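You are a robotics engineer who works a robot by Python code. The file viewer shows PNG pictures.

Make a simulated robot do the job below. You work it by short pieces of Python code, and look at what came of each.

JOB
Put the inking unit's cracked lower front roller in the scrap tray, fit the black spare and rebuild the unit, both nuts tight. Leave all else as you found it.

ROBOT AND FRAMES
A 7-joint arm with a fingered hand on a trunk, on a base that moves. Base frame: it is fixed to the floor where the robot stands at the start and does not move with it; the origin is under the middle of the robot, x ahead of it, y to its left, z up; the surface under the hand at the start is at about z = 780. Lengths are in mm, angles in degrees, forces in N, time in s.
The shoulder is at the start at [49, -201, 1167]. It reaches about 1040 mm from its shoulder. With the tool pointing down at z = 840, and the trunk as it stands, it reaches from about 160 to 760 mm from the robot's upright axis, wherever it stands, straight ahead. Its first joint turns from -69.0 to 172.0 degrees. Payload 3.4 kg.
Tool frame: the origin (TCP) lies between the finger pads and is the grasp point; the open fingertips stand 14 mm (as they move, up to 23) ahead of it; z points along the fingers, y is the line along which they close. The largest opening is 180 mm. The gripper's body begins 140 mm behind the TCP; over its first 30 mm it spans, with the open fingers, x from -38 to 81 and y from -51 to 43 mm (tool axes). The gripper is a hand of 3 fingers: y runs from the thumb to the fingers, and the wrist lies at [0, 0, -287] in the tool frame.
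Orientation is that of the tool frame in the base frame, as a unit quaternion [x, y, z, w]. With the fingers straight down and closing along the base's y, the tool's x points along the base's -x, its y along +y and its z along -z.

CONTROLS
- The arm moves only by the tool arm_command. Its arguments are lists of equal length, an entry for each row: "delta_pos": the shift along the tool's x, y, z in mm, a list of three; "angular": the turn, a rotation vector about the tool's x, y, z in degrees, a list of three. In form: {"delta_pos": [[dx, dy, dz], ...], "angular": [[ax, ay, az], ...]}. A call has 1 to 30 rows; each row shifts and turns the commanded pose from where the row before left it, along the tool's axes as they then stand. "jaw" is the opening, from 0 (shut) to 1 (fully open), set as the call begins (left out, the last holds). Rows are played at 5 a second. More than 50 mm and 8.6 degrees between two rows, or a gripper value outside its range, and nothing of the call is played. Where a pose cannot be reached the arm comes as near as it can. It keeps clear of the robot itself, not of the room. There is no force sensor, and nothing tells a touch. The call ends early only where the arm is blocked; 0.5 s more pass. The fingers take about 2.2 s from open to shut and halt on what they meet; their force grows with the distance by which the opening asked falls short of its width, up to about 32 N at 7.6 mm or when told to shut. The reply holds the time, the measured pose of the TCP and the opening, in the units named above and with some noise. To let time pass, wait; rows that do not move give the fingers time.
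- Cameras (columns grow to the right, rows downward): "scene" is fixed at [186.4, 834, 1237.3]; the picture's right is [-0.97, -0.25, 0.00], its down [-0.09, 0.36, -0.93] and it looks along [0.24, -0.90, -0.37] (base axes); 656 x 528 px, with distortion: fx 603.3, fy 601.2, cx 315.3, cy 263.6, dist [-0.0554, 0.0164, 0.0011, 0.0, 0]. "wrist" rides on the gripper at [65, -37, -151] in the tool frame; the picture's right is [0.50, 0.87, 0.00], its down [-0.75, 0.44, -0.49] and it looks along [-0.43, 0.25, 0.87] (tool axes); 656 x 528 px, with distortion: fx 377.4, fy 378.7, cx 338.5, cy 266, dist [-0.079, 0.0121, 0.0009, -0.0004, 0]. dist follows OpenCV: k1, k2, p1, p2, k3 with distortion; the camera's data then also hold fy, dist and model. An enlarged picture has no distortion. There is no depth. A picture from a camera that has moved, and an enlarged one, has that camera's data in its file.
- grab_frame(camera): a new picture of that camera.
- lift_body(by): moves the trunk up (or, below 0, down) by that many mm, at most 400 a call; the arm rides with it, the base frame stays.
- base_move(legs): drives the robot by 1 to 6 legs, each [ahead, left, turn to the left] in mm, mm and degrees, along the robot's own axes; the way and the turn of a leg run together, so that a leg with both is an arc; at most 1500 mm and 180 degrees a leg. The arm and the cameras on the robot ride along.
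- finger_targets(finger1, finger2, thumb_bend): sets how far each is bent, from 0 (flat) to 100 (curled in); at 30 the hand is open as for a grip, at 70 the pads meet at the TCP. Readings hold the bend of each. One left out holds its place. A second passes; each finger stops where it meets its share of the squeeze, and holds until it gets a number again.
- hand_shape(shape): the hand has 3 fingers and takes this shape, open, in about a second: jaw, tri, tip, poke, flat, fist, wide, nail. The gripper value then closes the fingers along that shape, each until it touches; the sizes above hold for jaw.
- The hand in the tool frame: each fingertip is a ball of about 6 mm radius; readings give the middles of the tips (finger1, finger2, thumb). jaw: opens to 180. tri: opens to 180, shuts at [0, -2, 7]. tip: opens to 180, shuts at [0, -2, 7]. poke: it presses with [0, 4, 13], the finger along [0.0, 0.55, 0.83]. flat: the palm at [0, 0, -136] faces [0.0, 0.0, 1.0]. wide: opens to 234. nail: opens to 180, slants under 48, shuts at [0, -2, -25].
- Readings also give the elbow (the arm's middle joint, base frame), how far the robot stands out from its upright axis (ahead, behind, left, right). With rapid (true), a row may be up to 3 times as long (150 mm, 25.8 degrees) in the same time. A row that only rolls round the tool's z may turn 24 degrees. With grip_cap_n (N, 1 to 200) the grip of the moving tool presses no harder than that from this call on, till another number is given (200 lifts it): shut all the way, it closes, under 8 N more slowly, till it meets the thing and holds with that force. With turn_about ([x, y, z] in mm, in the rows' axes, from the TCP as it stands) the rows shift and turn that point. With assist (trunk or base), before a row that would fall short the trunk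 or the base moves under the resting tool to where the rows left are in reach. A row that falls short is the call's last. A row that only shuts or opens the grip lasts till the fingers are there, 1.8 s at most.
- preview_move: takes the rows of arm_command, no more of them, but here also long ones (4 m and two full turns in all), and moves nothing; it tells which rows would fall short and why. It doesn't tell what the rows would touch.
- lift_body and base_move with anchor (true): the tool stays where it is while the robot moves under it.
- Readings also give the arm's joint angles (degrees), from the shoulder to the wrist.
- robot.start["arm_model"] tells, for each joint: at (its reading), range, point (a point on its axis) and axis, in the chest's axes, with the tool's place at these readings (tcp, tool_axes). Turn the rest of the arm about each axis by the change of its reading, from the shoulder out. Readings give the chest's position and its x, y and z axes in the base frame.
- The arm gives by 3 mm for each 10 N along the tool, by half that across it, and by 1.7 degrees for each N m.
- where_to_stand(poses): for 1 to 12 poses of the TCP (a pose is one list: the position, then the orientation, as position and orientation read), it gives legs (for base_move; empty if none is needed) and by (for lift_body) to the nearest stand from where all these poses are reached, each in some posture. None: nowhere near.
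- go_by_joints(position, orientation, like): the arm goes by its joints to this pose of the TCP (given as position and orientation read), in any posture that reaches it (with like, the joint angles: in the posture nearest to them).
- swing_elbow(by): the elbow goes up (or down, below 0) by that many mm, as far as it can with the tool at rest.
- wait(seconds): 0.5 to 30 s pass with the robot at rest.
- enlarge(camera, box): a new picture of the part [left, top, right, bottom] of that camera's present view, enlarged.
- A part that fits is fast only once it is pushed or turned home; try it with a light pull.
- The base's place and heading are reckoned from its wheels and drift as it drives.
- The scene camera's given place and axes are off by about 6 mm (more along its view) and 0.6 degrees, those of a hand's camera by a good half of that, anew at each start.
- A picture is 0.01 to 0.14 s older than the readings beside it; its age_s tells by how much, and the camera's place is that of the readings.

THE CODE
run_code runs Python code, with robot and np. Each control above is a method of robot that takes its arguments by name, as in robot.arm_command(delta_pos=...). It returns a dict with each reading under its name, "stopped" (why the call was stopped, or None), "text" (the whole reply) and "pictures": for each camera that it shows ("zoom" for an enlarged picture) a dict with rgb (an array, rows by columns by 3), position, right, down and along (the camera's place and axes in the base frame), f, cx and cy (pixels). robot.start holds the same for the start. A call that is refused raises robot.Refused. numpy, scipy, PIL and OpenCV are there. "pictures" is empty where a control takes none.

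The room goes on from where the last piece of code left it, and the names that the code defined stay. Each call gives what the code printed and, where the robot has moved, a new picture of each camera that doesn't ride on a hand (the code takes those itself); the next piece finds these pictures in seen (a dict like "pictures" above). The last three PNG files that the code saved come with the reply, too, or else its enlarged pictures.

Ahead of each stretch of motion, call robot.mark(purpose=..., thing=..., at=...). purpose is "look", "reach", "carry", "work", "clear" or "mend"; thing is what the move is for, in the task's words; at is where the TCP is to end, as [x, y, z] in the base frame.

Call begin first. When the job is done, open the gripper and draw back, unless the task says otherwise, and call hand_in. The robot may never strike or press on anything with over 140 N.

Request:
begin()

```text
The code runs in /workdir/runs/start0.
t: 0.0
position: [575.1, -10.5, 1059.3]
orientation: [0.001, 1.0, 0.001, -0.001]
finger_gap: 180.0
shape: jaw
bend: [30.0, 30.0, 30.0]
fingertips: [[83.3, 47.9, 7.3], [-82.2, 47.9, 7.3], [0.8, -96.3, 6.9]]
joint angles: [98.5, 18.5, -65.6, 75.4, -94.0, 115.2, 146.6]
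elbow: [421.1, -297.0, 1199.5]
trunk travel left (down, up): [-275.0, 267.0]
robot x, y, heading: [0.1, -0.5, 0.0]
stands out: [686.0, 258.0, 241.0, 383.0]
chest position: [33.8, -2.5, 1167.6]
chest axes: [[0.995, 0.0003, -0.0999], [0.0, 1.0, 0.0028], [0.0999, -0.0027, 0.995]]
at 0 s; pictures: scene
```

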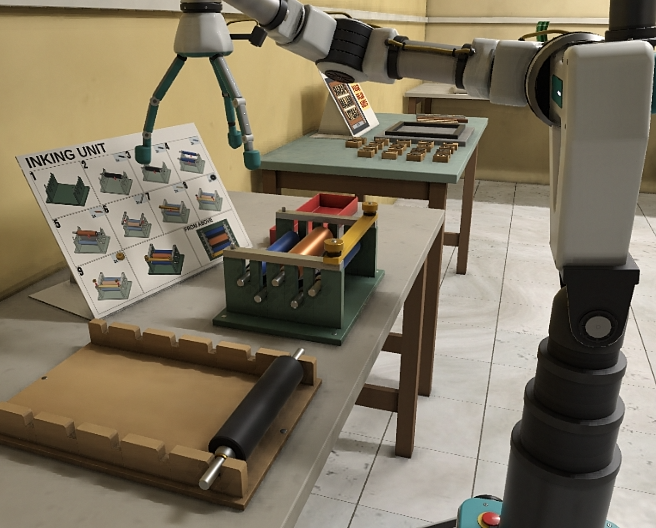

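```python
from PIL import Image
print(robot.start.keys())
print(robot.start['arm_model'])
def save(p,name):
    Image.fromarray(np.asarray(p['rgb']).astype(np.uint8)).save(name)
r=robot.enlarge(camera='scene',box=[10,115,260,325]); save(r['pictures']['zoom'],'a.png')
r=robot.enlarge(camera='scene',box=[200,180,400,350]); save(r['pictures']['zoom'],'b.png'); zs0=r['pictures']['zoom']
r=robot.grab_frame(camera='wrist'); w0=r['pictures']['wrist']; save(w0,'c.png')
print({k:v for k,v in w0.items() if k!='rgb'})
print({k:v for k,v in zs0.items() if k!='rgb'}, zs0['rgb'].shape)
```

```text
dict_keys(['stopped', 'text', 't', 'position', 'orientation', 'finger_gap', 'shape', 'bend', 'fingertips', 'joint angles', 'elbow', 'trunk travel left (down, up)', 'robot x, y, heading', 'stands out', 'chest position', 'chest axes', 'pictures', 'arm_model'])
{'at': [98.47, 18.52, -65.6, 75.42, -94.03, 115.2, 146.56], 'range': [[-66.0, 170.0], [-23.0, 147.0], [-147.0, 147.0], [2.0, 144.0], [-164.0, 164.0], [-115.0, 115.0], [-172.0, 172.0]], 'point': [[15.1, -122.8, 0.6], [15.1, -197.8, 0.8], [123.3, -234.4, 17.5], [382.9, -292.2, 70.8], [461.6, -223.0, 125.3], [515.8, -3.6, 233.3], [521.5, -3.8, 178.6]], 'axis': [[-0.0003, -1.0, 0.0027], [0.1514, -0.0027, -0.9885], [0.9372, -0.3175, 0.1444], [-0.2677, -0.3892, 0.8814], [0.4523, 0.757, 0.4716], [-0.8298, 0.551, -0.0885], [0.1031, -0.0045, -0.9947]], 'slides': [False, False, False, False, False, False, False], 'tcp': [545.4, -4.9, -52.4], 'tool_axes': [[-0.9947, -0.0001, -0.1031], [0.0004, 1.0, -0.0045], [0.1031, -0.0045, -0.9947]]}
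{'position': array([ 510.3,  -46.6, 1211. ]), 'right': array([-5.009e-01,  8.655e-01, -2.000e-04]), 'down': array([0.7538, 0.4365, 0.4911]), 'along': array([ 0.4251,  0.2459, -0.8711]), 'f': 377.4, 'cx': 338.5, 'cy': 266.0, 'fy': 378.7, 'dist': array([-0.079 ,  0.0121,  0.0009, -0.0004,  0.    ]), 'model': 'radial', 'age_s': 0.031}
{'position': array([ 186.4,  834. , 1237.3]), 'right': array([-0.967 , -0.2549,  0.    ]), 'down': array([-0.0941,  0.3569, -0.9294]), 'along': array([ 0.2369, -0.8987, -0.3691]), 'f': 1858.8, 'cx': 375.3, 'cy': 259.5, 'age_s': 0.042} (527, 656, 3)
at 0 s; pictures: a.png, b.png, c.png
```

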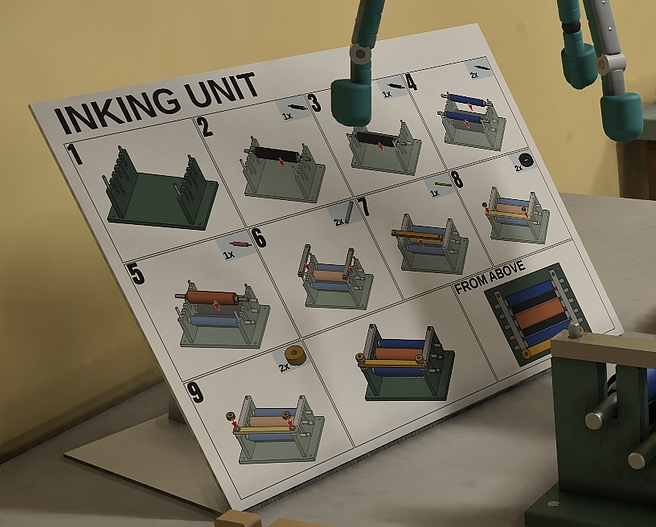

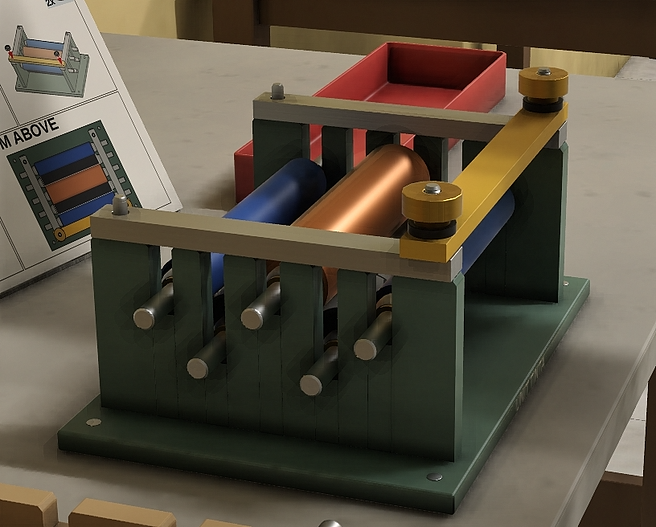

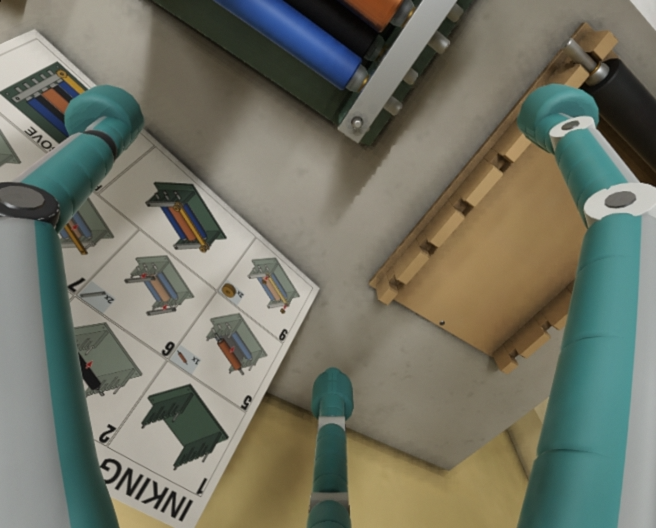

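```python
def zoom(cam,box,name=None):
    r=robot.enlarge(camera=cam,box=box); p=r['pictures']['zoom']
    if name: save(p,name)
    return p
zoom('scene',[30,135,140,225],'a.png')
zoom('scene',[120,135,230,225],'b.png')
zoom('scene',[55,200,165,310],'c.png')
```

```text
at 0 s; pictures: a.png, b.png, c.png
```

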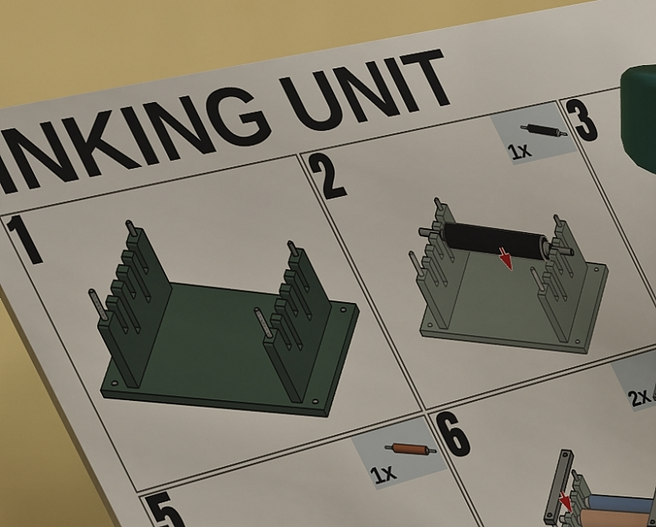

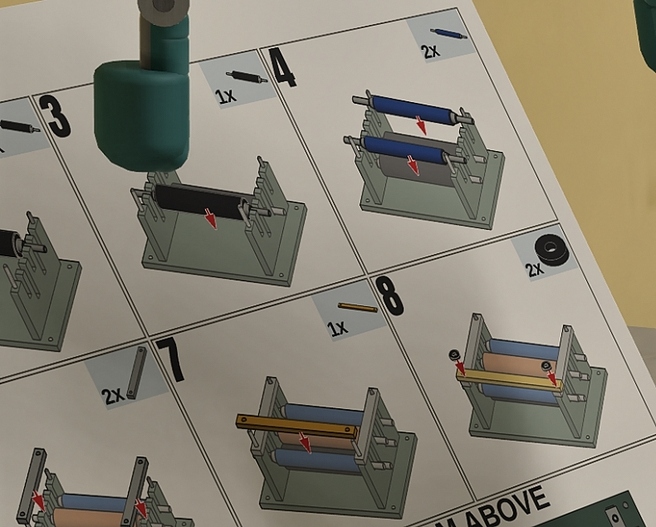

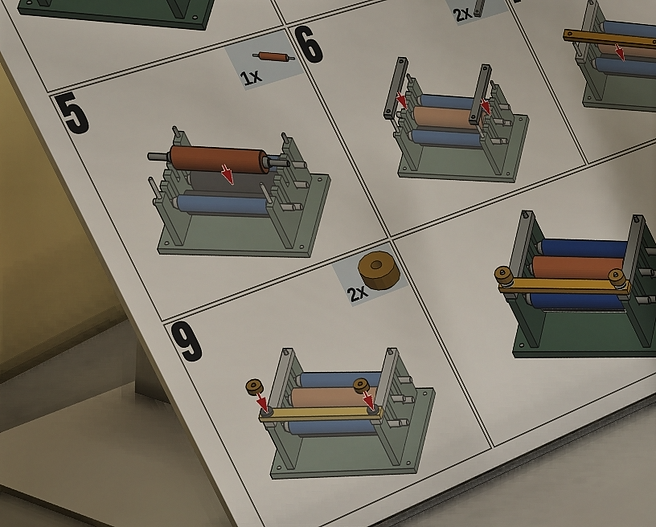

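```python
zoom('scene',[140,200,250,290],'a.png')
zoom('scene',[290,190,400,280],'b.png')
zoom('scene',[210,230,350,345],'c.png')
```

```text
at 0 s; pictures: a.png, b.png, c.png
```

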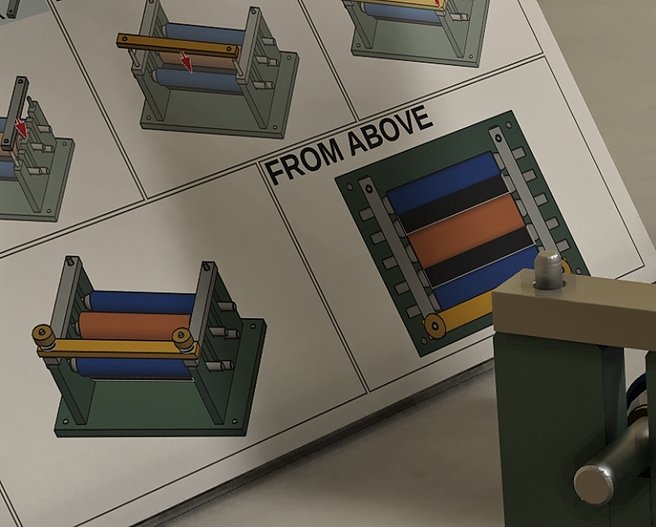

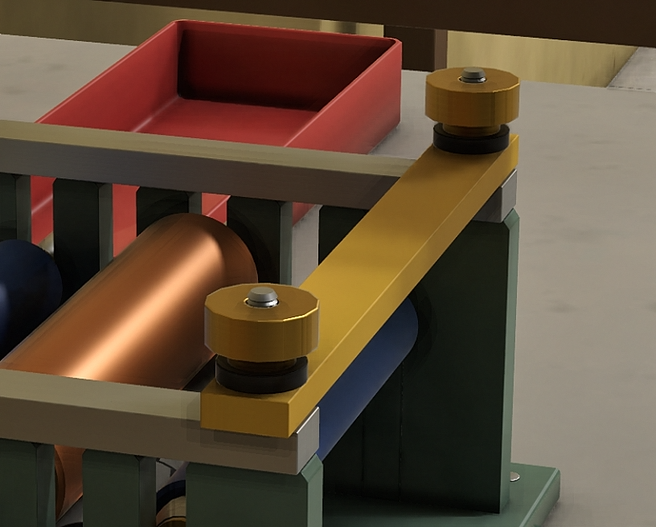

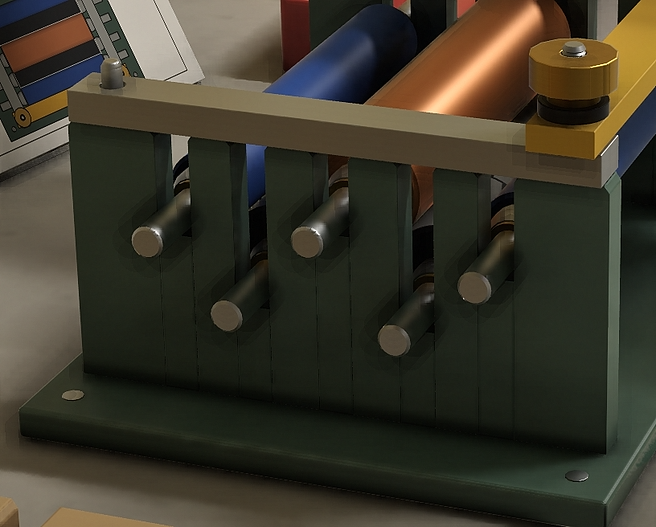

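```python
import cv2
from scipy.spatial.transform import Rotation as Rot
from scipy.optimize import least_squares
np.set_printoptions(precision=1,suppress=True,linewidth=150)
def camK(p):
    fy=p.get('fy',p['f'])
    K=np.array([[p['f'],0,p['cx']],[0,fy,p['cy']],[0,0,1.]])
    d=np.array(p.get('dist',np.zeros(5)),float)
    return K,d
def camR(p):
    R=np.array([p['right'],p['down'],p['along']],float)
    u,s,vt=np.linalg.svd(R); return u@vt
def ray(p,uv):
    K,d=camK(p)
    n=cv2.undistortPointsIter(np.array([[uv]],float),K,d,None,None,(cv2.TERM_CRITERIA_COUNT|cv2.TERM_CRITERIA_EPS,50,1e-9))[0,0]
    v=camR(p).T@np.array([n[0],n[1],1.]); return np.array(p['position'],float),v/np.linalg.norm(v)
def onz(p,uv,z):
    o,v=ray(p,uv); return o+v*(z-o[2])/v[2]
def proj(p,X):
    K,d=camK(p); X=np.atleast_2d(np.array(X,float))
    Xc=(X-np.array(p['position']))@camR(p).T
    return cv2.projectPoints(Xc,np.zeros(3),np.zeros(3),K,d)[0][:,0]
def tri(obs):
    A=np.zeros((3,3));b=np.zeros(3)
    for p,uv in obs:
        o,v=ray(p,uv);M=np.eye(3)-np.outer(v,v);A+=M;b+=M@o
    X=np.linalg.solve(A,b)
    return X,[float(np.linalg.norm(np.cross(X-ray(p,uv)[0],ray(p,uv)[1]))) for p,uv in obs]
s0=robot.grab_frame(camera='scene')['pictures']['scene']
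print({k:v for k,v in s0.items() if k!='rgb'})
zr0=zoom('scene',[0,300,340,528],'a.png')
zw0=zoom('wrist',[250,0,500,200],'b.png')
zw1=zoom('wrist',[356,0,656,380],'c.png')
for n,uv in dict(FL=(453,514),BL=(58,450),FR=(590,297)).items(): print(n,onz(zs0,uv,780))
```

```text
{'position': array([ 186.4,  834. , 1237.3]), 'right': array([-1. , -0.3,  0. ]), 'down': array([-0.1,  0.4, -0.9]), 'along': array([ 0.2, -0.9, -0.4]), 'f': 603.3, 'cx': 315.3, 'cy': 263.6, 'fy': 601.2, 'dist': array([-0.1,  0. ,  0. ,  0. ,  0. ]), 'model': 'radial', 'age_s': 0.042}
FL [355.6  41.2 780. ]
BL [572.8  27.8 780. ]
FR [ 331.8 -251.9  780. ]
at 0 s; pictures: a.png, b.png, c.png
```

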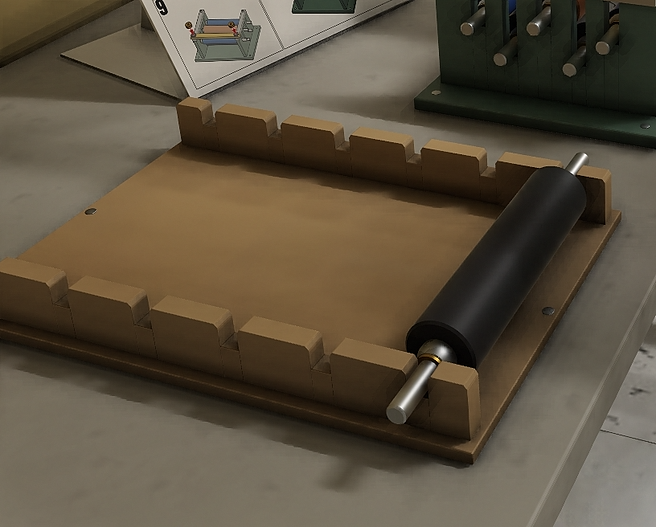

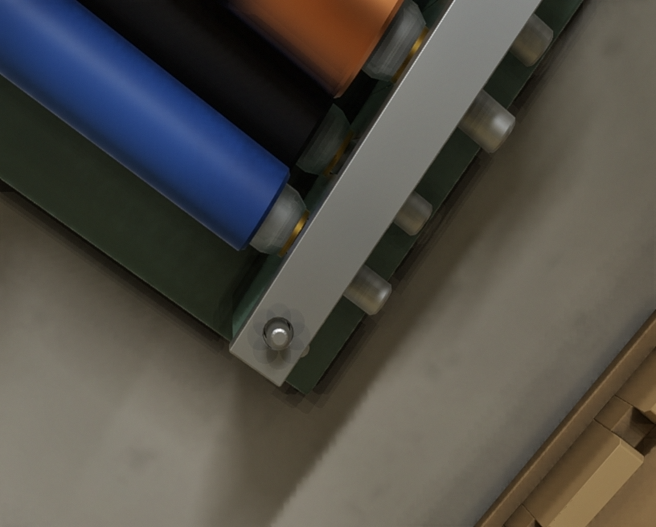

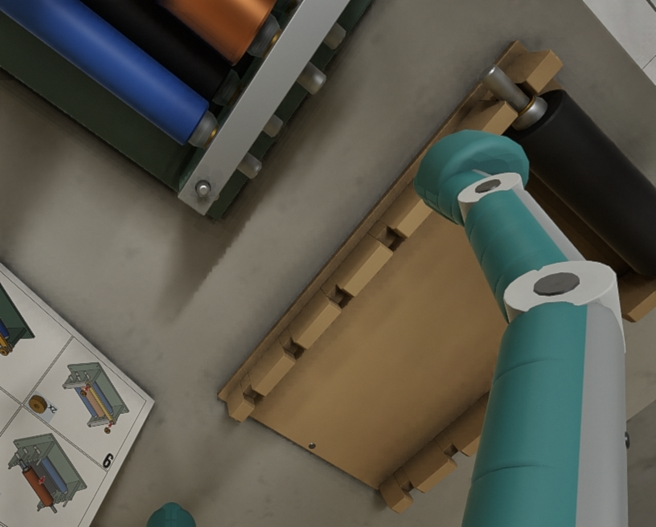

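```python
zf=zoom('scene',[120,50,280,180],'a.png')
zf2=zoom('scene',[215,90,325,178],'b.png')
zf3=zoom('wrist',[270,330,400,440],'c.png')
print('pin top',tri([(zs0,(120,199)),(zw0,(280,337))]))
print('base corner top',tri([(zs0,(58,432)),(zw0,(303,393))]))
print(proj(zf,[[575.1-83.3,-10.5+47.9,1059.3-7.3],[575.1+82.2,-10.5+47.9,1059.3-7.3],[575.1-.8,-10.5-96.3,1059.3-6.9]]))
print(proj(w0,[[575.1-83.3,-10.5+47.9,1059.3-7.3],[575.1+82.2,-10.5+47.9,1059.3-7.3],[575.1-.8,-10.5-96.3,1059.3-6.9]]))
print(zf['f'],zf2['f'],zf3['f'])
```

```text
pin top (array([544. , -10.4, 910.4]), [1.8853288401340722, 1.8853288401340091])
base corner top (array([571.5,  25. , 789.2]), [1.7066168246606757, 1.7066168246607665])
[[532.3 467.4]
 [117.1 443.1]
 [468.3 384.1]]
[[536.3 132.1]
 [336.9 383.8]
 [134.6 130.2]]
2387.3 3558.0 1765.8
at 0 s; pictures: a.png, b.png, c.png
```

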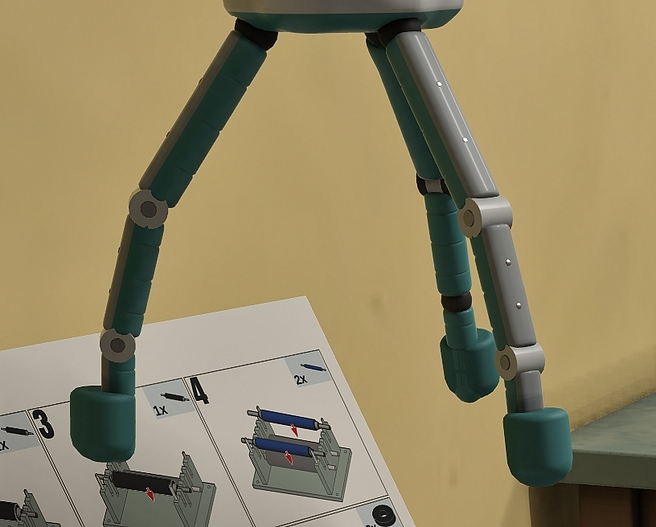

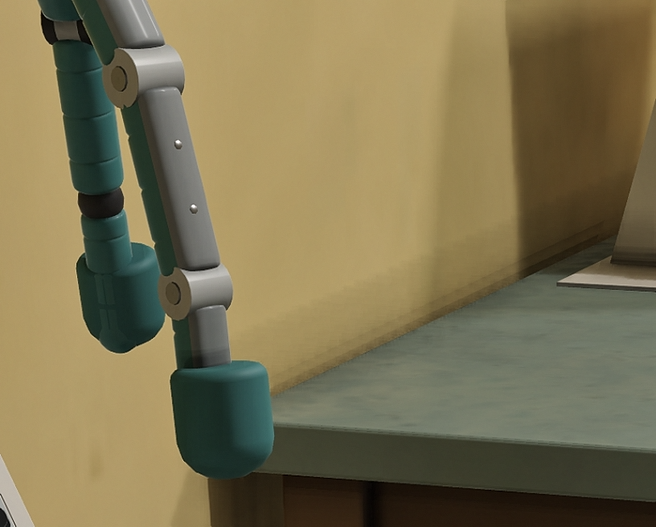

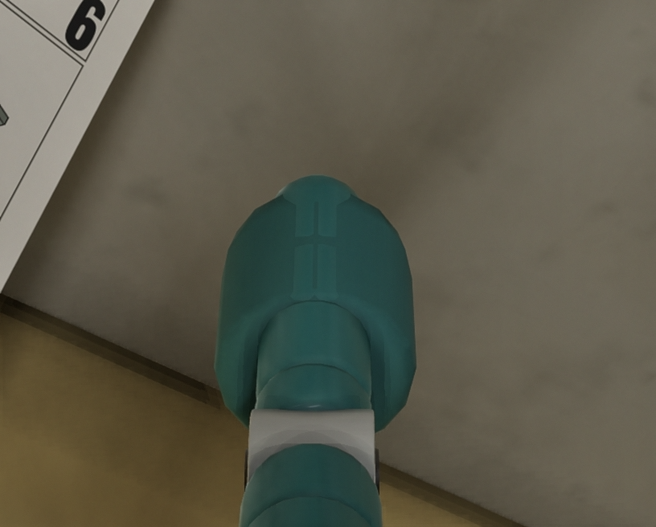

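```python
am=robot.start['arm_model']
def fk(q,chest_p,chest_ax):
    P=np.array(am['tcp'],float);R=np.array(am['tool_axes'],float).T
    pts=[np.array(p,float) for p in am['point']]
    el=pts[3].copy()
    for i in range(6,-1,-1):
        a=np.array(am['axis'][i]);a=a/np.linalg.norm(a)
        Ri=Rot.from_rotvec(a*np.radians(q[i]-am['at'][i])).as_matrix()
        P=Ri@(P-pts[i])+pts[i];R=Ri@R
        if i<3: el=Ri@(el-pts[i])+pts[i]
    C=np.array(chest_ax,float).T
    return C@P+chest_p,C@R,C@el+chest_p
st=robot.start
print(fk(st['joint angles'],st['chest position'],st['chest axes']))
def Rdown(yaw):
    # yaw 0: tool x=-X, y=+Y ; positive yaw = CCW seen from above
    return Rot.from_euler('z',yaw,degrees=True).as_matrix()@np.diag([-1.,1,-1])
def quat(R): return Rot.from_matrix(R).as_quat()
cmdP=np.array(st['position'],float);cmdR=Rot.from_quat(st['orientation']).as_matrix()
def rows_from(P0,R0,poses):
    dp=[];an=[]
    for P,R in poses:
        dp.append((R0.T@(np.array(P)-P0)).tolist());an.append(np.degrees(Rot.from_matrix(R0.T@R).as_rotvec()).tolist())
        P0=np.array(P,float);R0=R
    return dp,an
for yaw in (0,-90,90,170):
    dp,an=rows_from(cmdP,cmdR,[([378,1,1000],Rdown(yaw)),([378,1,935],Rdown(yaw))])
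    print(yaw,robot.preview_move(delta_pos=dp,angular=an)['text'])
for n,uv,z in [('nut1',(432,188),937),('nut2',(543,71),937),('tray a',(388,43),820),('tray b',(506,53),820),('tray c',(235,153),820)]:
    print(n,onz(zs0,uv,z))
```

```text
(array([ 571.2,   -6.9, 1061.3]), array([[-1.,  0.,  0.],
       [ 0.,  1., -0.],
       [-0., -0., -1.]]), array([ 421.9, -294.6, 1199.2]))
0 every row is in reach
fingertips at the last pose, as now bent (base frame): [[294.0, 49.0, 928.0], [460.0, 49.0, 928.0], [378.0, -95.0, 929.0]]
-90 would fall short: row 1, 2 (row 1: joint 3, 7 at its end (1 is at the shoulder); short by 110.0 mm and 48.0 degrees; another posture of the arm reaches the last pose; with assist the robot looks for a place from which the rows are in reach)
fingertips at the last pose, as now bent (base frame): [[425.0, 84.0, 928.0], [425.0, -82.0, 929.0], [281.0, 1.0, 928.0]]
90 every row is in reach
fingertips at the last pose, as now bent (base frame): [[329.0, -82.0, 928.0], [329.0, 84.0, 928.0], [473.0, 1.0, 929.0]]
170 every row is in reach
fingertips at the last pose, as now bent (base frame): [[451.0, -60.0, 929.0], [287.0, -32.0, 928.0], [394.0, 96.0, 928.0]]
nut1 [376.5   5.  937. ]
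nut2 [ 360.3 -212.6  937. ]
tray a [ 572.3 -673.   820. ]
tray b [ 467.9 -667.1  820. ]
tray c [ 602.9 -355.   820. ]
at 0 s; pictures: scene
```

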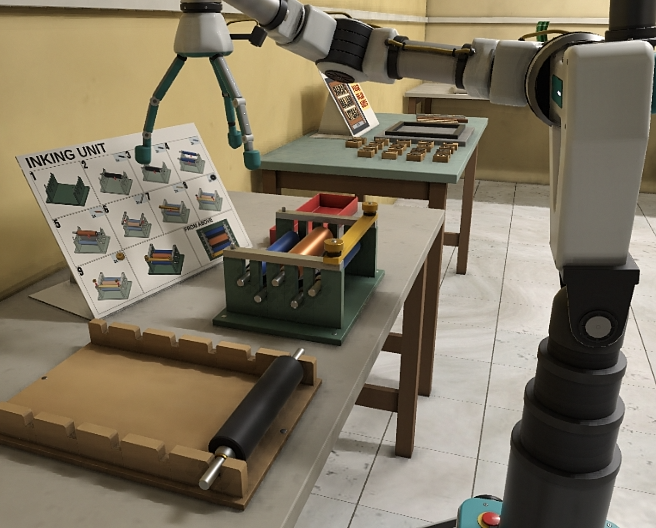

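```python
from scipy.spatial.transform import Slerp
import time
LOG=[]; PICS={}
last=st
def meas(r): return np.array(r['position'],float),Rot.from_quat(r['orientation']).as_matrix()
def yaw_of(R): 
    M=R@np.diag([-1.,1,-1]); return np.degrees(np.arctan2(M[1,0],M[0,0]))
def report(r):
    P,R=meas(r)
    e=np.degrees(Rot.from_matrix(R@cmdR.T).as_rotvec())
    print('t',r['t'],'P',P,'err',P-cmdP,'rerr',np.round(e,2).tolist(),'yaw %.1f'%yaw_of(R),'gap',r['finger_gap'],'bend',r['bend'],'stopped',r['stopped'])
    print('   tips',r['fingertips'],'q',r['joint angles'])
def play(poses,quiet=False,**kw):
    global cmdP,cmdR,last
    for i in range(0,len(poses),30):
        ch=poses[i:i+30]
        dp,an=rows_from(cmdP,cmdR,ch)
        r=robot.arm_command(delta_pos=dp,angular=an,**kw)
        cmdP=np.array(ch[-1][0],float);cmdR=ch[-1][1].copy()
        last=r;LOG.append((cmdP.copy(),cmdR.copy(),{k:v for k,v in r.items() if k!='pictures'}))
        if r['stopped']: print('STOPPED',r['text']);break
    if not quiet: report(r)
    return r
def path(wps,v=40,w=8.0,blend=25,vend=None,acc=14):
    """wps: list of (P,R) ; corner-blended path from the commanded pose, eased speed; v mm per row"""
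    Ps=[cmdP]+[np.array(p,float) for p,_ in wps];Rs=[cmdR]+[R for _,R in wps]
    D=[];RR=[]
    for i in range(len(Ps)-1):
        rv=Rot.from_matrix(Rs[i+1]@Rs[i].T).as_rotvec()
        L=max(np.linalg.norm(Ps[i+1]-Ps[i]),np.degrees(np.linalg.norm(rv))*v/w,1e-3)
        n=max(2,int(L))
        for t in np.arange(n)/n:
            D.append(Ps[i]+t*(Ps[i+1]-Ps[i]));RR.append(Rot.from_rotvec(rv*t).as_matrix()@Rs[i])
    D.append(Ps[-1]);RR.append(Rs[-1]);D=np.array(D);N=len(D)
    S=D.copy()
    if blend>0 and len(wps)>1:
        for i in range(N):
            h=int(min(blend,i,N-1-i));S[i]=D[i-h:i+h+1].mean(0)
    T=N-1.
    n=1
    while True:
        k=np.arange(n); sp=np.minimum(np.minimum(acc*(k+1),(vend or acc*0.7)+acc*(n-1-k)),v)
        if sp.sum()>=T:break
        n+=1
    s=np.cumsum(sp)*T/sp.sum()
    out=[]
    for x in s:
        i=min(int(x),N-2);f=x-i
        Rr=Rot.from_rotvec(Rot.from_matrix(RR[i+1]@RR[i].T).as_rotvec()*f).as_matrix()@RR[i]
        out.append((S[i]*(1-f)+S[i+1]*f,Rr))
    out[-1]=(Ps[-1],Rs[-1])
    return out
def go(wps,v=40,w=8.0,blend=25,vend=None,acc=14,**kw): return play(path(wps,v,w,blend,vend,acc),**kw)
def wrist(name=None,key=None):
    r=robot.grab_frame(camera='wrist');p=r['pictures']['wrist']
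    if 'position' in r: p['tcp']=meas(r)
    if name: save(p,name)
    if key: PICS[key]=p
    return p
robot.mark(purpose='reach',thing='near nut',at=[377,3,930])
r=go([([450,-2,1040],Rdown(0))],jaw=0.8)
w1=wrist('a.png','w1'); print(w1['position'],w1.get('tcp'))
```

```text
t 2.5 P [ 448.6   -3.2 1041.4] err [-1.4 -1.2  1.4] rerr [0.11, 0.11, -0.11] yaw -0.1 gap 142.6 bend [38.0, 38.0, 38.0] stopped None
   tips [[67.0, 39.6, 6.9], [-67.5, 39.4, 7.6], [0.3, -78.0, 6.9]] q [111.5, 27.0, -85.1, 100.7, -73.7, 99.1, 165.6]
[ 384.2  -41.3 1194. ] None
at 2 s; pictures: scene, a.png
```

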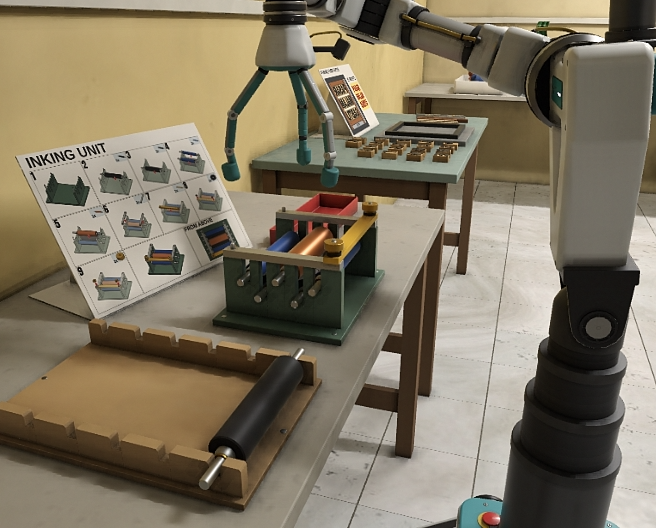

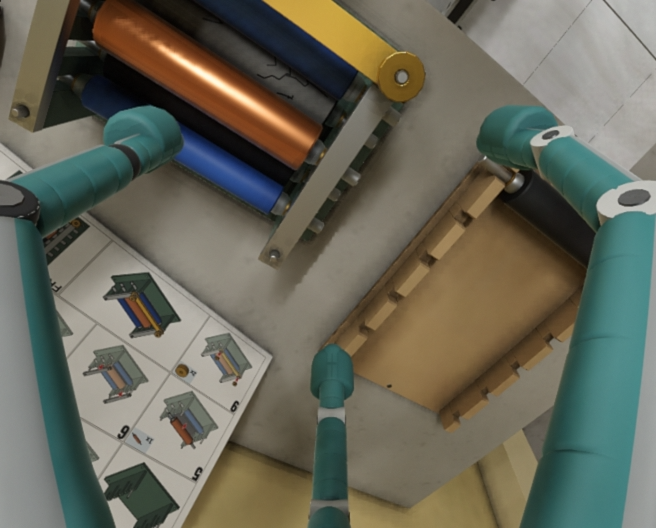

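```python
z1a=zoom('wrist',[290,20,450,150],'a.png')
z1b=zoom('wrist',[230,150,390,280],'b.png')
z1c=zoom('wrist',[0,0,180,145],'c.png')
for p in (z1a,z1b,z1c): print(p['position'],p['f'],p['cx'],p['cy'],np.round(p['along'],4).tolist())
r=robot.grab_frame(camera='wrist'); print(r.keys()); print(r['text'])
```

```text
[ 384.2  -41.3 1194. ] 1428.0 202.6 968.6 [0.4235, 0.2474, -0.8715]
[ 384.2  -41.3 1194. ] 1514.7 444.3 471.0 [0.4235, 0.2474, -0.8715]
[ 384.2  -41.3 1194. ] 1169.0 1158.0 909.6 [0.4235, 0.2474, -0.8715]
dict_keys(['stopped', 'text', 'taken', 'pictures'])
taken
at 2 s; pictures: a.png, b.png, c.png
```

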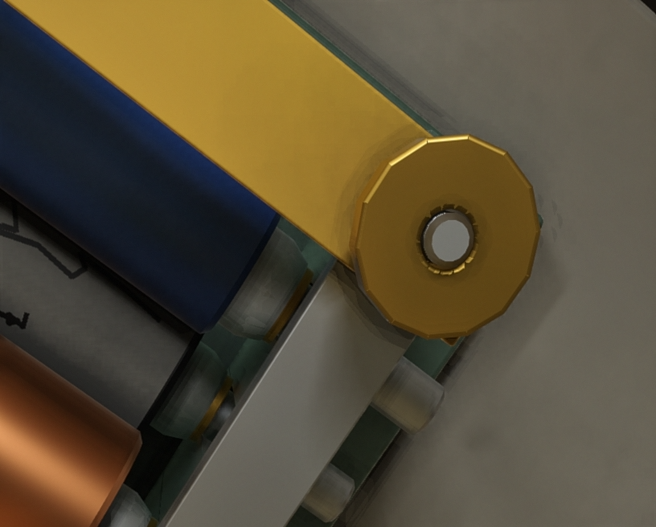

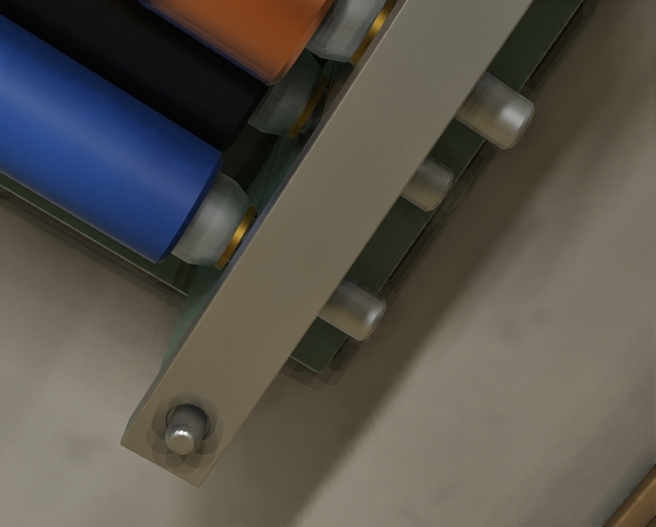

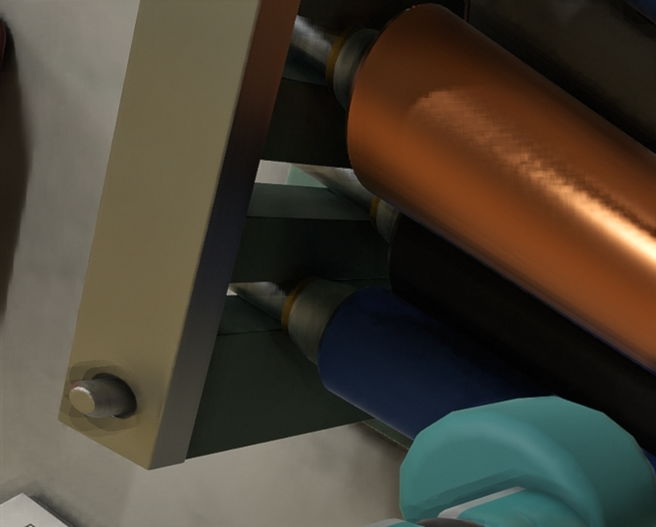

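```python
print('stud1',tri([(zs0,(432,188)),(z1a,(449,241))]))
print('pinL',tri([(zs0,(120,198)),(z1b,(182,436))]),tri([(zw0,(280,337)),(z1b,(182,436))]))
print('pinR',tri([(zs0,(277,85)),(z1c,(83,398))]))
r=go([([377,2,985],Rdown(25))],jaw=0.42)
w2=wrist('a.png','w2')
uv=proj(w2,[377,2,937])[0];print(uv)
z2a=zoom('wrist',[int(uv[0])-70,int(uv[1])-56,int(uv[0])+70,int(uv[1])+56],'b.png')
z2s=zoom('scene',[280,170,390,280],'c.png')
```

```text
stud1 (array([375.5,  -0.5, 935.2]), [2.266077471067207, 2.2660774710672325])
pinL (array([545.2, -12.7, 909.3]), [1.8749325774787218, 1.8749325774787462]) (array([542. , -12.2, 911.4]), [1.0687594857517833, 1.0687594857518048])
pinR (array([ 530.7, -234.9,  909. ]), [1.1387346904218745, 1.1387346904220559])
t 4.2 P [378.7   1.4 986. ] err [ 1.7 -0.6  1. ] rerr [-0.01, -0.47, 0.07] yaw 25.1 gap 76.5 bend [53.0, 53.0, 53.0] stopped None
   tips [[38.6, 21.8, 7.5], [-39.4, 22.3, 8.0], [0.2, -43.7, 7.2]] q [109.4, 27.5, -88.2, 115.0, -75.9, 92.4, 153.0]
[338.7 205.8]
at 4 s; pictures: scene, a.png, b.png, c.png
```

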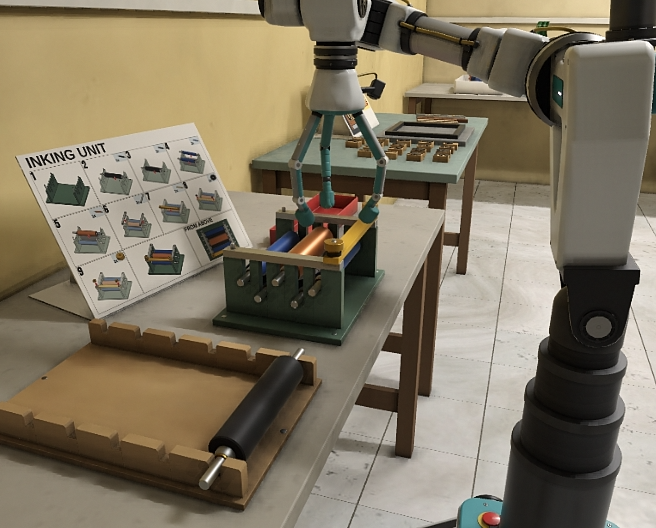

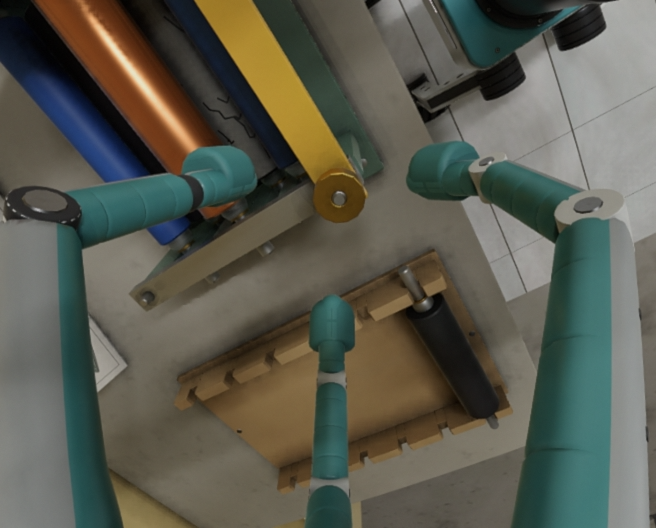

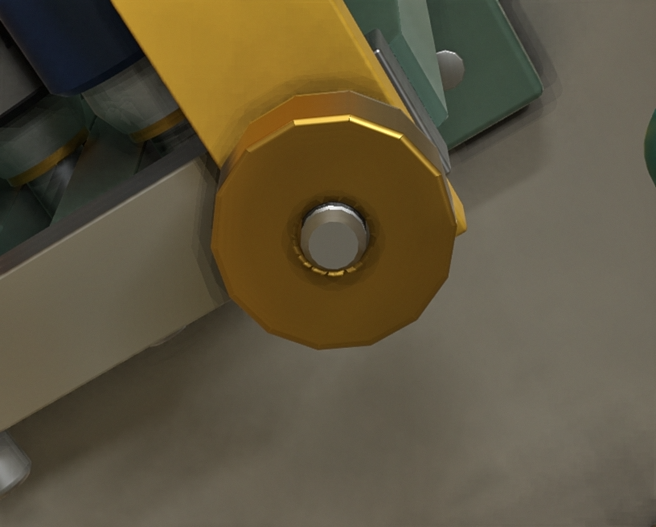

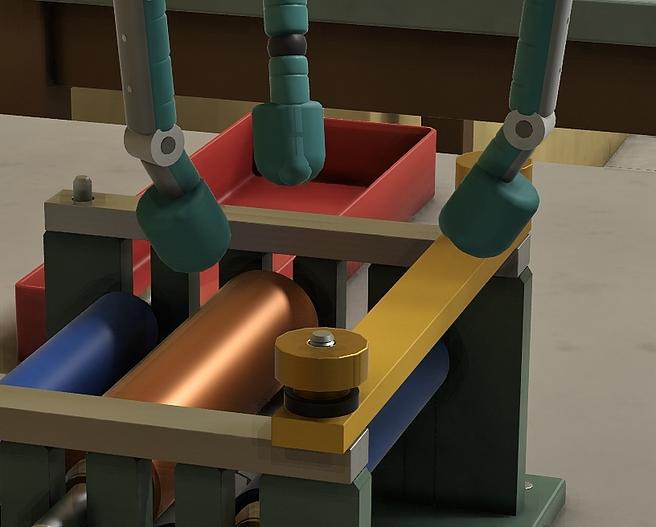

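```python
z2b=zoom('wrist',[110,250,270,450],'a.png')
z2c=zoom('wrist',[170,120,500,385],'b.png')
z2d=zoom('wrist',[370,230,540,450],'c.png')
P,R=meas(last)
tips=np.array(last['fingertips'])@R.T+P
print(proj(z2c,tips)); print(proj(z2s,tips))
```

```text
[[495.4 147.3]
 [327.1 388.5]
 [159.3 151.2]]
[[457.2 222.1]
 [205.2 236.2]
 [291.3 167. ]]
at 4 s; pictures: a.png, b.png, c.png
```

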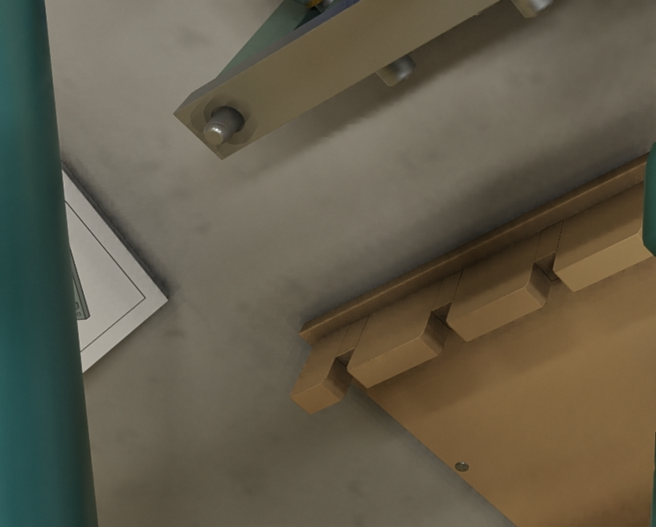

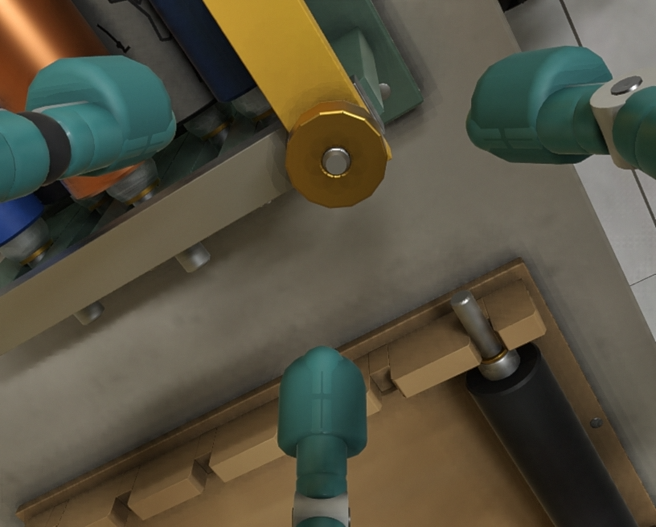

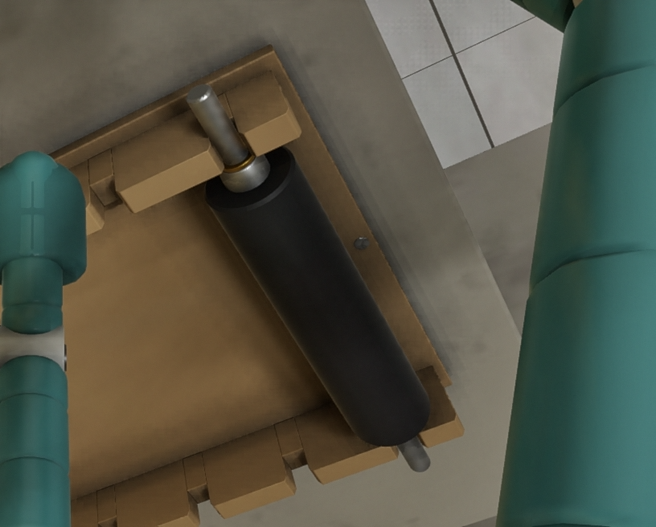

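```python
def camfix(p,d):
    q=dict(p);R=camR(p)
    R2=Rot.from_rotvec(np.radians(d[3:6])).as_matrix()@R
    q['position']=np.array(p['position'],float)+R.T@np.array(d[:3]);q['right'],q['down'],q['along']=R2
    return q
def isscene(p): return np.linalg.norm(np.array(p['position'])-np.array(s0['position']))<1
OBS={
 'stud1':[(zs0,(432,188)),(z1a,(449,241)),(z2a,(333,245)),(z2s,(321,334))],
 'pinL':[(zs0,(120,198)),(zw0,(280,337)),(z1b,(182,436)),(z2b,(215,133))],
 'pinR':[(zs0,(277,85)),(z1c,(83,398)),(z2s,(82,178))],
 'rackscrewB':[(zr0,(90,211)),(zw1,(312,446)),(z2b,(462,467)),(w1,(389,386))],
 'rackscrewF':[(zr0,(548,311)),(z2d,(361,243))],
 'basescrewFL':[(zs0,(435,477)),(z2a,(446,69))],
 'sheetcorner':[(zw1,(155,401)),(z2b,(168,299)),(w1,(272,355))],
 'rackcornerFR':[(zr0,(621,211)),(z2d,(272,45))],
 'barLcornerA':[(zw0,(229,349)),(z1b,(121,443)),(z2b,(174,114)),(zs0,(112,205))][:3],
 'barLcornerB':[(zw0,(279,386)),(z1b,(199,486)),(z2b,(221,159)),(zs0,(91,217))],
}
def BA(OBS,extra=None,verbose=True):
    names=list(OBS);keys=[]
    def key(p): return tuple(np.round(p['position'],1))
    for n in names:
        for p,uv in OBS[n]:
            if not isscene(p) and key(p) not in keys: keys.append(key(p))
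    X0=np.array([tri(OBS[n])[0] for n in names])
    x0=np.r_[np.zeros(12+6*len(keys)),X0.ravel()]
    def res(x,show=False):
        ds,dw=x[:6],x[6:12];dk=x[12:12+6*len(keys)].reshape(-1,6);X=x[12+6*len(keys):].reshape(-1,3)
        out=[ds/np.array([4,4,8,.5,.5,.5]),dw/np.array([2.2,2.2,4,.3,.3,.3]),(dk/np.array([.4,.4,.4,.1,.1,.1])).ravel()]
        for n,Xi in zip(names,X):
            for p,uv in OBS[n]:
                q=camfix(p,ds) if isscene(p) else camfix(p,dw+dk[keys.index(key(p))])
                e=proj(q,Xi)[0]-np.array(uv);out.append(e/1.3)
                if show and np.abs(e).max()>2.5: print('  res',n,uv,e)
        if extra:
            for p,Xi,uv,s in extra:
                q=camfix(p,ds) if isscene(p) else camfix(p,dw)
                e=proj(q,Xi)[0]-np.array(uv);out.append(e/s)
                if show: print('  extra',uv,e)
        return np.concatenate(out)
    s=least_squares(res,x0,loss='soft_l1',f_scale=2.0)
    res(s.x,verbose)
    X=s.x[12+6*len(keys):].reshape(-1,3)
    cov=np.linalg.inv(s.jac.T@s.jac);sd=np.sqrt(np.diag(cov))
    if verbose:
        print('cost',s.cost,'scene',np.round(s.x[:6],2).tolist(),'wrist',np.round(s.x[6:12],2).tolist(),'sd',np.round(sd[6:12],2).tolist())
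        for n,Xi,si in zip(names,X,sd[12+6*len(keys):].reshape(-1,3)): print(n,Xi,si)
    return s.x[:6],s.x[6:12],dict(zip(names,X))
DS,DW,PT=BA(OBS)
P0,R0=meas(st);tips0=np.array(st['fingertips'])@R0.T+P0
print(proj(zf3,tips0[1]),proj(camfix(zf3,DW),tips0[1]),proj(camfix(z2c,DW),tips),proj(camfix(z2s,DS),tips),proj(camfix(zf2,DS),tips0))
ex=[(z2c,tips[0],(490,120),4),(z2c,tips[1],(322,369),4),(z2c,tips[2],(151,125),4),(z2s,tips[2],(295,167),3)]
DS2,DW2,PT2=BA(OBS,ex)
```

```text
cost 8.998493703352352 scene [3.79, 0.3, 0.46, -0.1, 0.09, 0.14] wrist [0.3, 1.12, 1.68, 0.06, -0.07, -0.06] sd [1.45, 1.83, 3.13, 0.24, 0.23, 0.18]
stud1 [375.1   0.8 938.2] [1.5 1.9 3.5]
pinL [543.3 -11.  911.8] [1.8 1.9 3.7]
pinR [ 528.  -228.7  913.3] [1.9 2.3 4.7]
rackscrewB [724.5 247.  788.5] [2.9 3.3 4.3]
rackscrewF [370.8 271.5 788.9] [2.3 3.3 3.6]
basescrewFL [366.3  26.8 793.5] [1.8 2.2 3.8]
sheetcorner [760.4  69.1 785.2] [4.4 3.  5.6]
rackcornerFR [355.  145.6 787.1] [2.1 2.8 3.7]
barLcornerA [555.3 -21.1 904. ] [1.8 1.9 3.8]
barLcornerB [557.   -1.9 903.7] [1.8 2.  3.8]
[[335.8 253.5]] [[331.8 246.8]] [[494.7 139.9]
 [325.2 384.5]
 [155.  144.1]] [[450.  226.7]
 [197.6 240.1]
 [284.8 171.2]] [[ 204.3  453. ]
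 [-412.8  416.5]
 [ 112.9  330.5]]
  extra (490, 120) [1.4 1.5]
  extra (322, 369) [0.2 1.2]
  extra (151, 125) [-0.8  1.3]
  extra (295, 167) [-1.2  0.8]
cost 12.483664663641067 scene [1.65, 0.11, -4.74, 0.01, 0.15, 0.03] wrist [0.89, 4.84, 2.35, 0.11, -0.14, -0.17] sd [0.8, 0.91, 1.13, 0.24, 0.22, 0.16]
stud1 [377.3   4.5 937.8] [0.6 0.7 1. ]
pinL [546.3  -7.6 911.6] [0.9 0.9 1.3]
pinR [ 530.9 -226.6  912.3] [1.2 1.9 1.8]
rackscrewB [728.2 251.4 788.5] [2.1 2.3 2.4]
rackscrewF [373.1 276.4 788.9] [1.4 2.4 1.8]
basescrewFL [368.3  30.7 792.7] [1.  1.2 1.6]
sheetcorner [764.5  72.8 784.5] [4.  2.3 4.1]
rackcornerFR [357.1 150.2 786.7] [1.3 1.8 1.7]
barLcornerA [558.3 -17.8 903.8] [1.  0.9 1.5]
barLcornerB [560.    1.5 903.5] [1.  0.9 1.4]
at 4 s; pictures: none, as the robot has not moved
```

```python
robot.mark(purpose='reach',thing='near nut',at=[376,3,935])
r=go([([375.5,3.3,935],Rdown(15))],v=20,acc=8,jaw=0.29)
w3=wrist(None,'w3')
z3a=zoom('wrist',[245,180,425,325],'a.png')
z3s=zoom('scene',[290,205,378,276],'b.png')
P,R=meas(last);tips3=np.array(last['fingertips'])@R.T+P
print(tips3,proj(camfix(z3a,DW2),tips3),proj(camfix(z3s,DS2),tips3))
```

```text
t 5.6 P [376.2   3.9 937.3] err [0.7 0.6 2.3] rerr [-0.01, 0.11, 0.29] yaw 15.3 gap 50.9 bend [58.0, 58.0, 59.0] stopped None
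   tips [[27.9, 16.2, 7.5], [-28.0, 16.1, 7.3], [-0.5, -32.1, 7.3]] q [105.8, 27.3, -91.9, 116.5, -80.7, 88.6, 163.6]
[[345.   12.2 929.9]
 [398.9  26.8 929.9]
 [385.1 -26.9 930. ]] [[556.2  59.7]
 [327.1 396.4]
 [ 93.2  64.9]] [[473.3 322.2]
 [194.3 322.4]
 [323.3 242.6]]
at 6 s; pictures: scene, a.png, b.png
```

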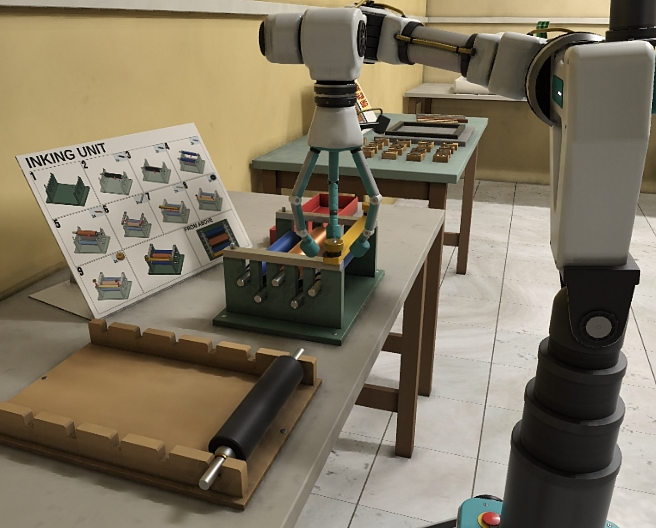

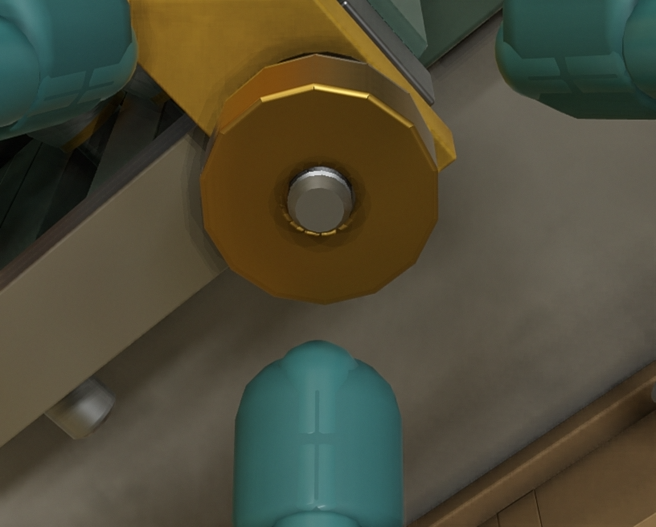

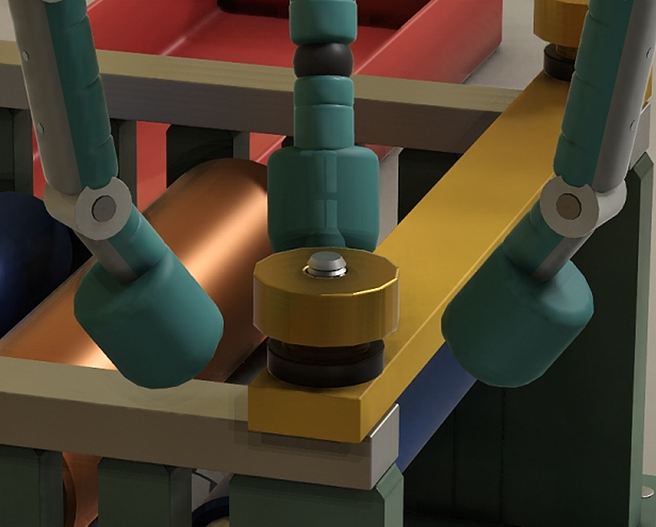

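```python
def hold(n=1,**kw): return play([(cmdP,cmdR)]*n,**kw)
def circ(t):
    t=np.array(t,float);A=2*(t[1:,:2]-t[0,:2]);b=(t[1:,:2]**2).sum(1)-(t[0,:2]**2).sum()
    c=np.linalg.solve(A,b);return np.array([c[0],c[1],t[:,2].mean()]),np.linalg.norm(t[0,:2]-c)
def gripc(r=None):
    r=r or last;c,rad=circ(r['fingertips']);P,R=meas(r);print('   grip centre tool',c,'r %.1f'%rad,'base',P+R@c);return P+R@c
r=hold(1,jaw=0.0); gripc()
z4a=zoom('wrist',[245,180,425,325],'a.png')
z4s=zoom('scene',[290,205,378,276],'b.png')
```

```text
t 7.8 P [376.5   2.9 936.5] err [ 1.  -0.4  1.5] rerr [0.23, 0.03, 0.4] yaw 15.4 gap 25.1 bend [65.0, 65.0, 64.0] stopped None
   tips [[13.8, 9.6, 7.5], [-14.6, 10.6, 6.4], [-0.1, -14.7, 5.0]] q [105.7, 27.4, -91.9, 116.6, -80.8, 88.5, 163.5]
   grip centre tool [-0.7  1.8  6.3] r 16.5 base [376.7   4.8 930.2]
at 8 s; pictures: scene, a.png, b.png
```

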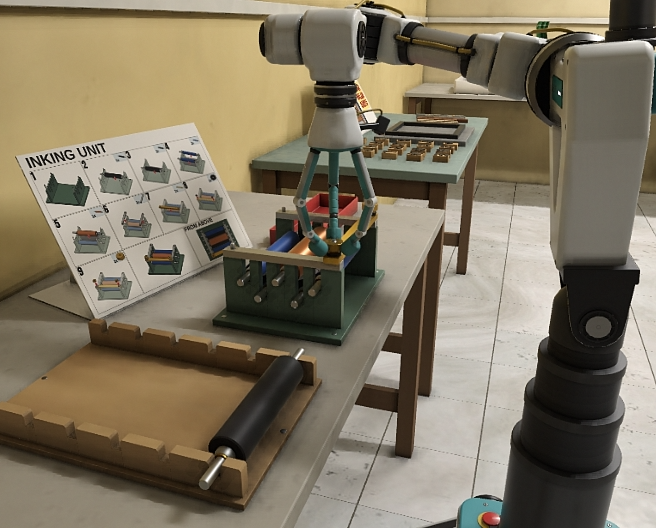

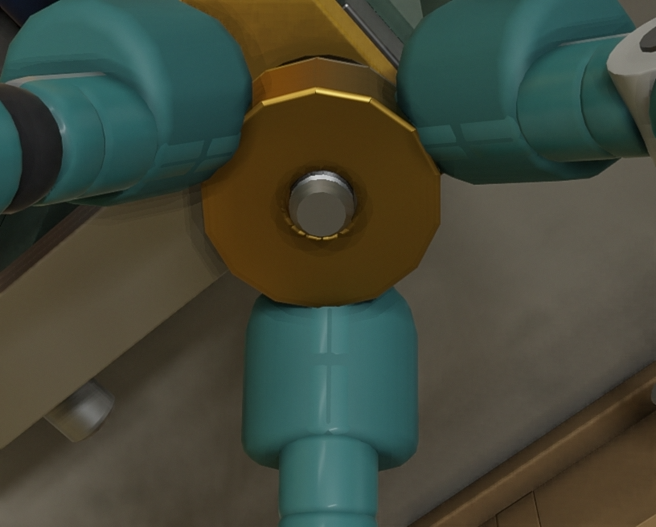

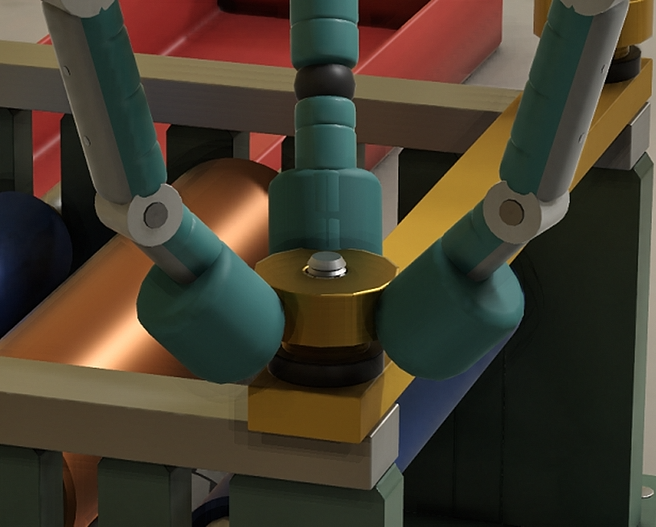

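```python
def rollpath(y0,y1,P0,P1,step=20):
    n=int(np.ceil(abs(y1-y0)/step))
    return [(np.array(P0,float)+(np.array(P1,float)-P0)*k/n,Rdown(y0+(y1-y0)*k/n)) for k in range(1,n+1)]
N1=np.array([376.3,4.6])
pp=rollpath(15,345,cmdP,cmdP,22)
dp,an=rows_from(cmdP,cmdR,pp);print(robot.preview_move(delta_pos=dp,angular=an)['text'])
robot.mark(purpose='work',thing='near nut',at=[376,4.6,936])
r=play(rollpath(15,135,cmdP,np.r_[N1,935.7],15)); gripc()
z5a=zoom('wrist',[245,180,425,325],'a.png')
z5s=zoom('scene',[290,205,378,276],'b.png')
```

```text
every row is in reach
fingertips at the last pose, as now bent (base frame): [[364.0, 17.0, 928.0], [392.0, 10.0, 928.0], [371.0, -11.0, 930.0]]
t 10.0 P [375.    6.1 936.7] err [-1.3  1.5  1. ] rerr [0.0, 0.0, 0.08] yaw 135.1 gap 25.1 bend [65.0, 67.0, 64.0] stopped None
   tips [[18.4, 4.7, 7.1], [-10.7, 11.8, 6.6], [0.2, -16.8, 5.8]] q [101.4, 26.8, -86.7, 116.6, -83.0, 93.1, 45.0]
   grip centre tool [1.9 0.2 6.5] r 17.1 base [376.2   4.6 930.2]
at 10 s; pictures: scene, a.png, b.png
```

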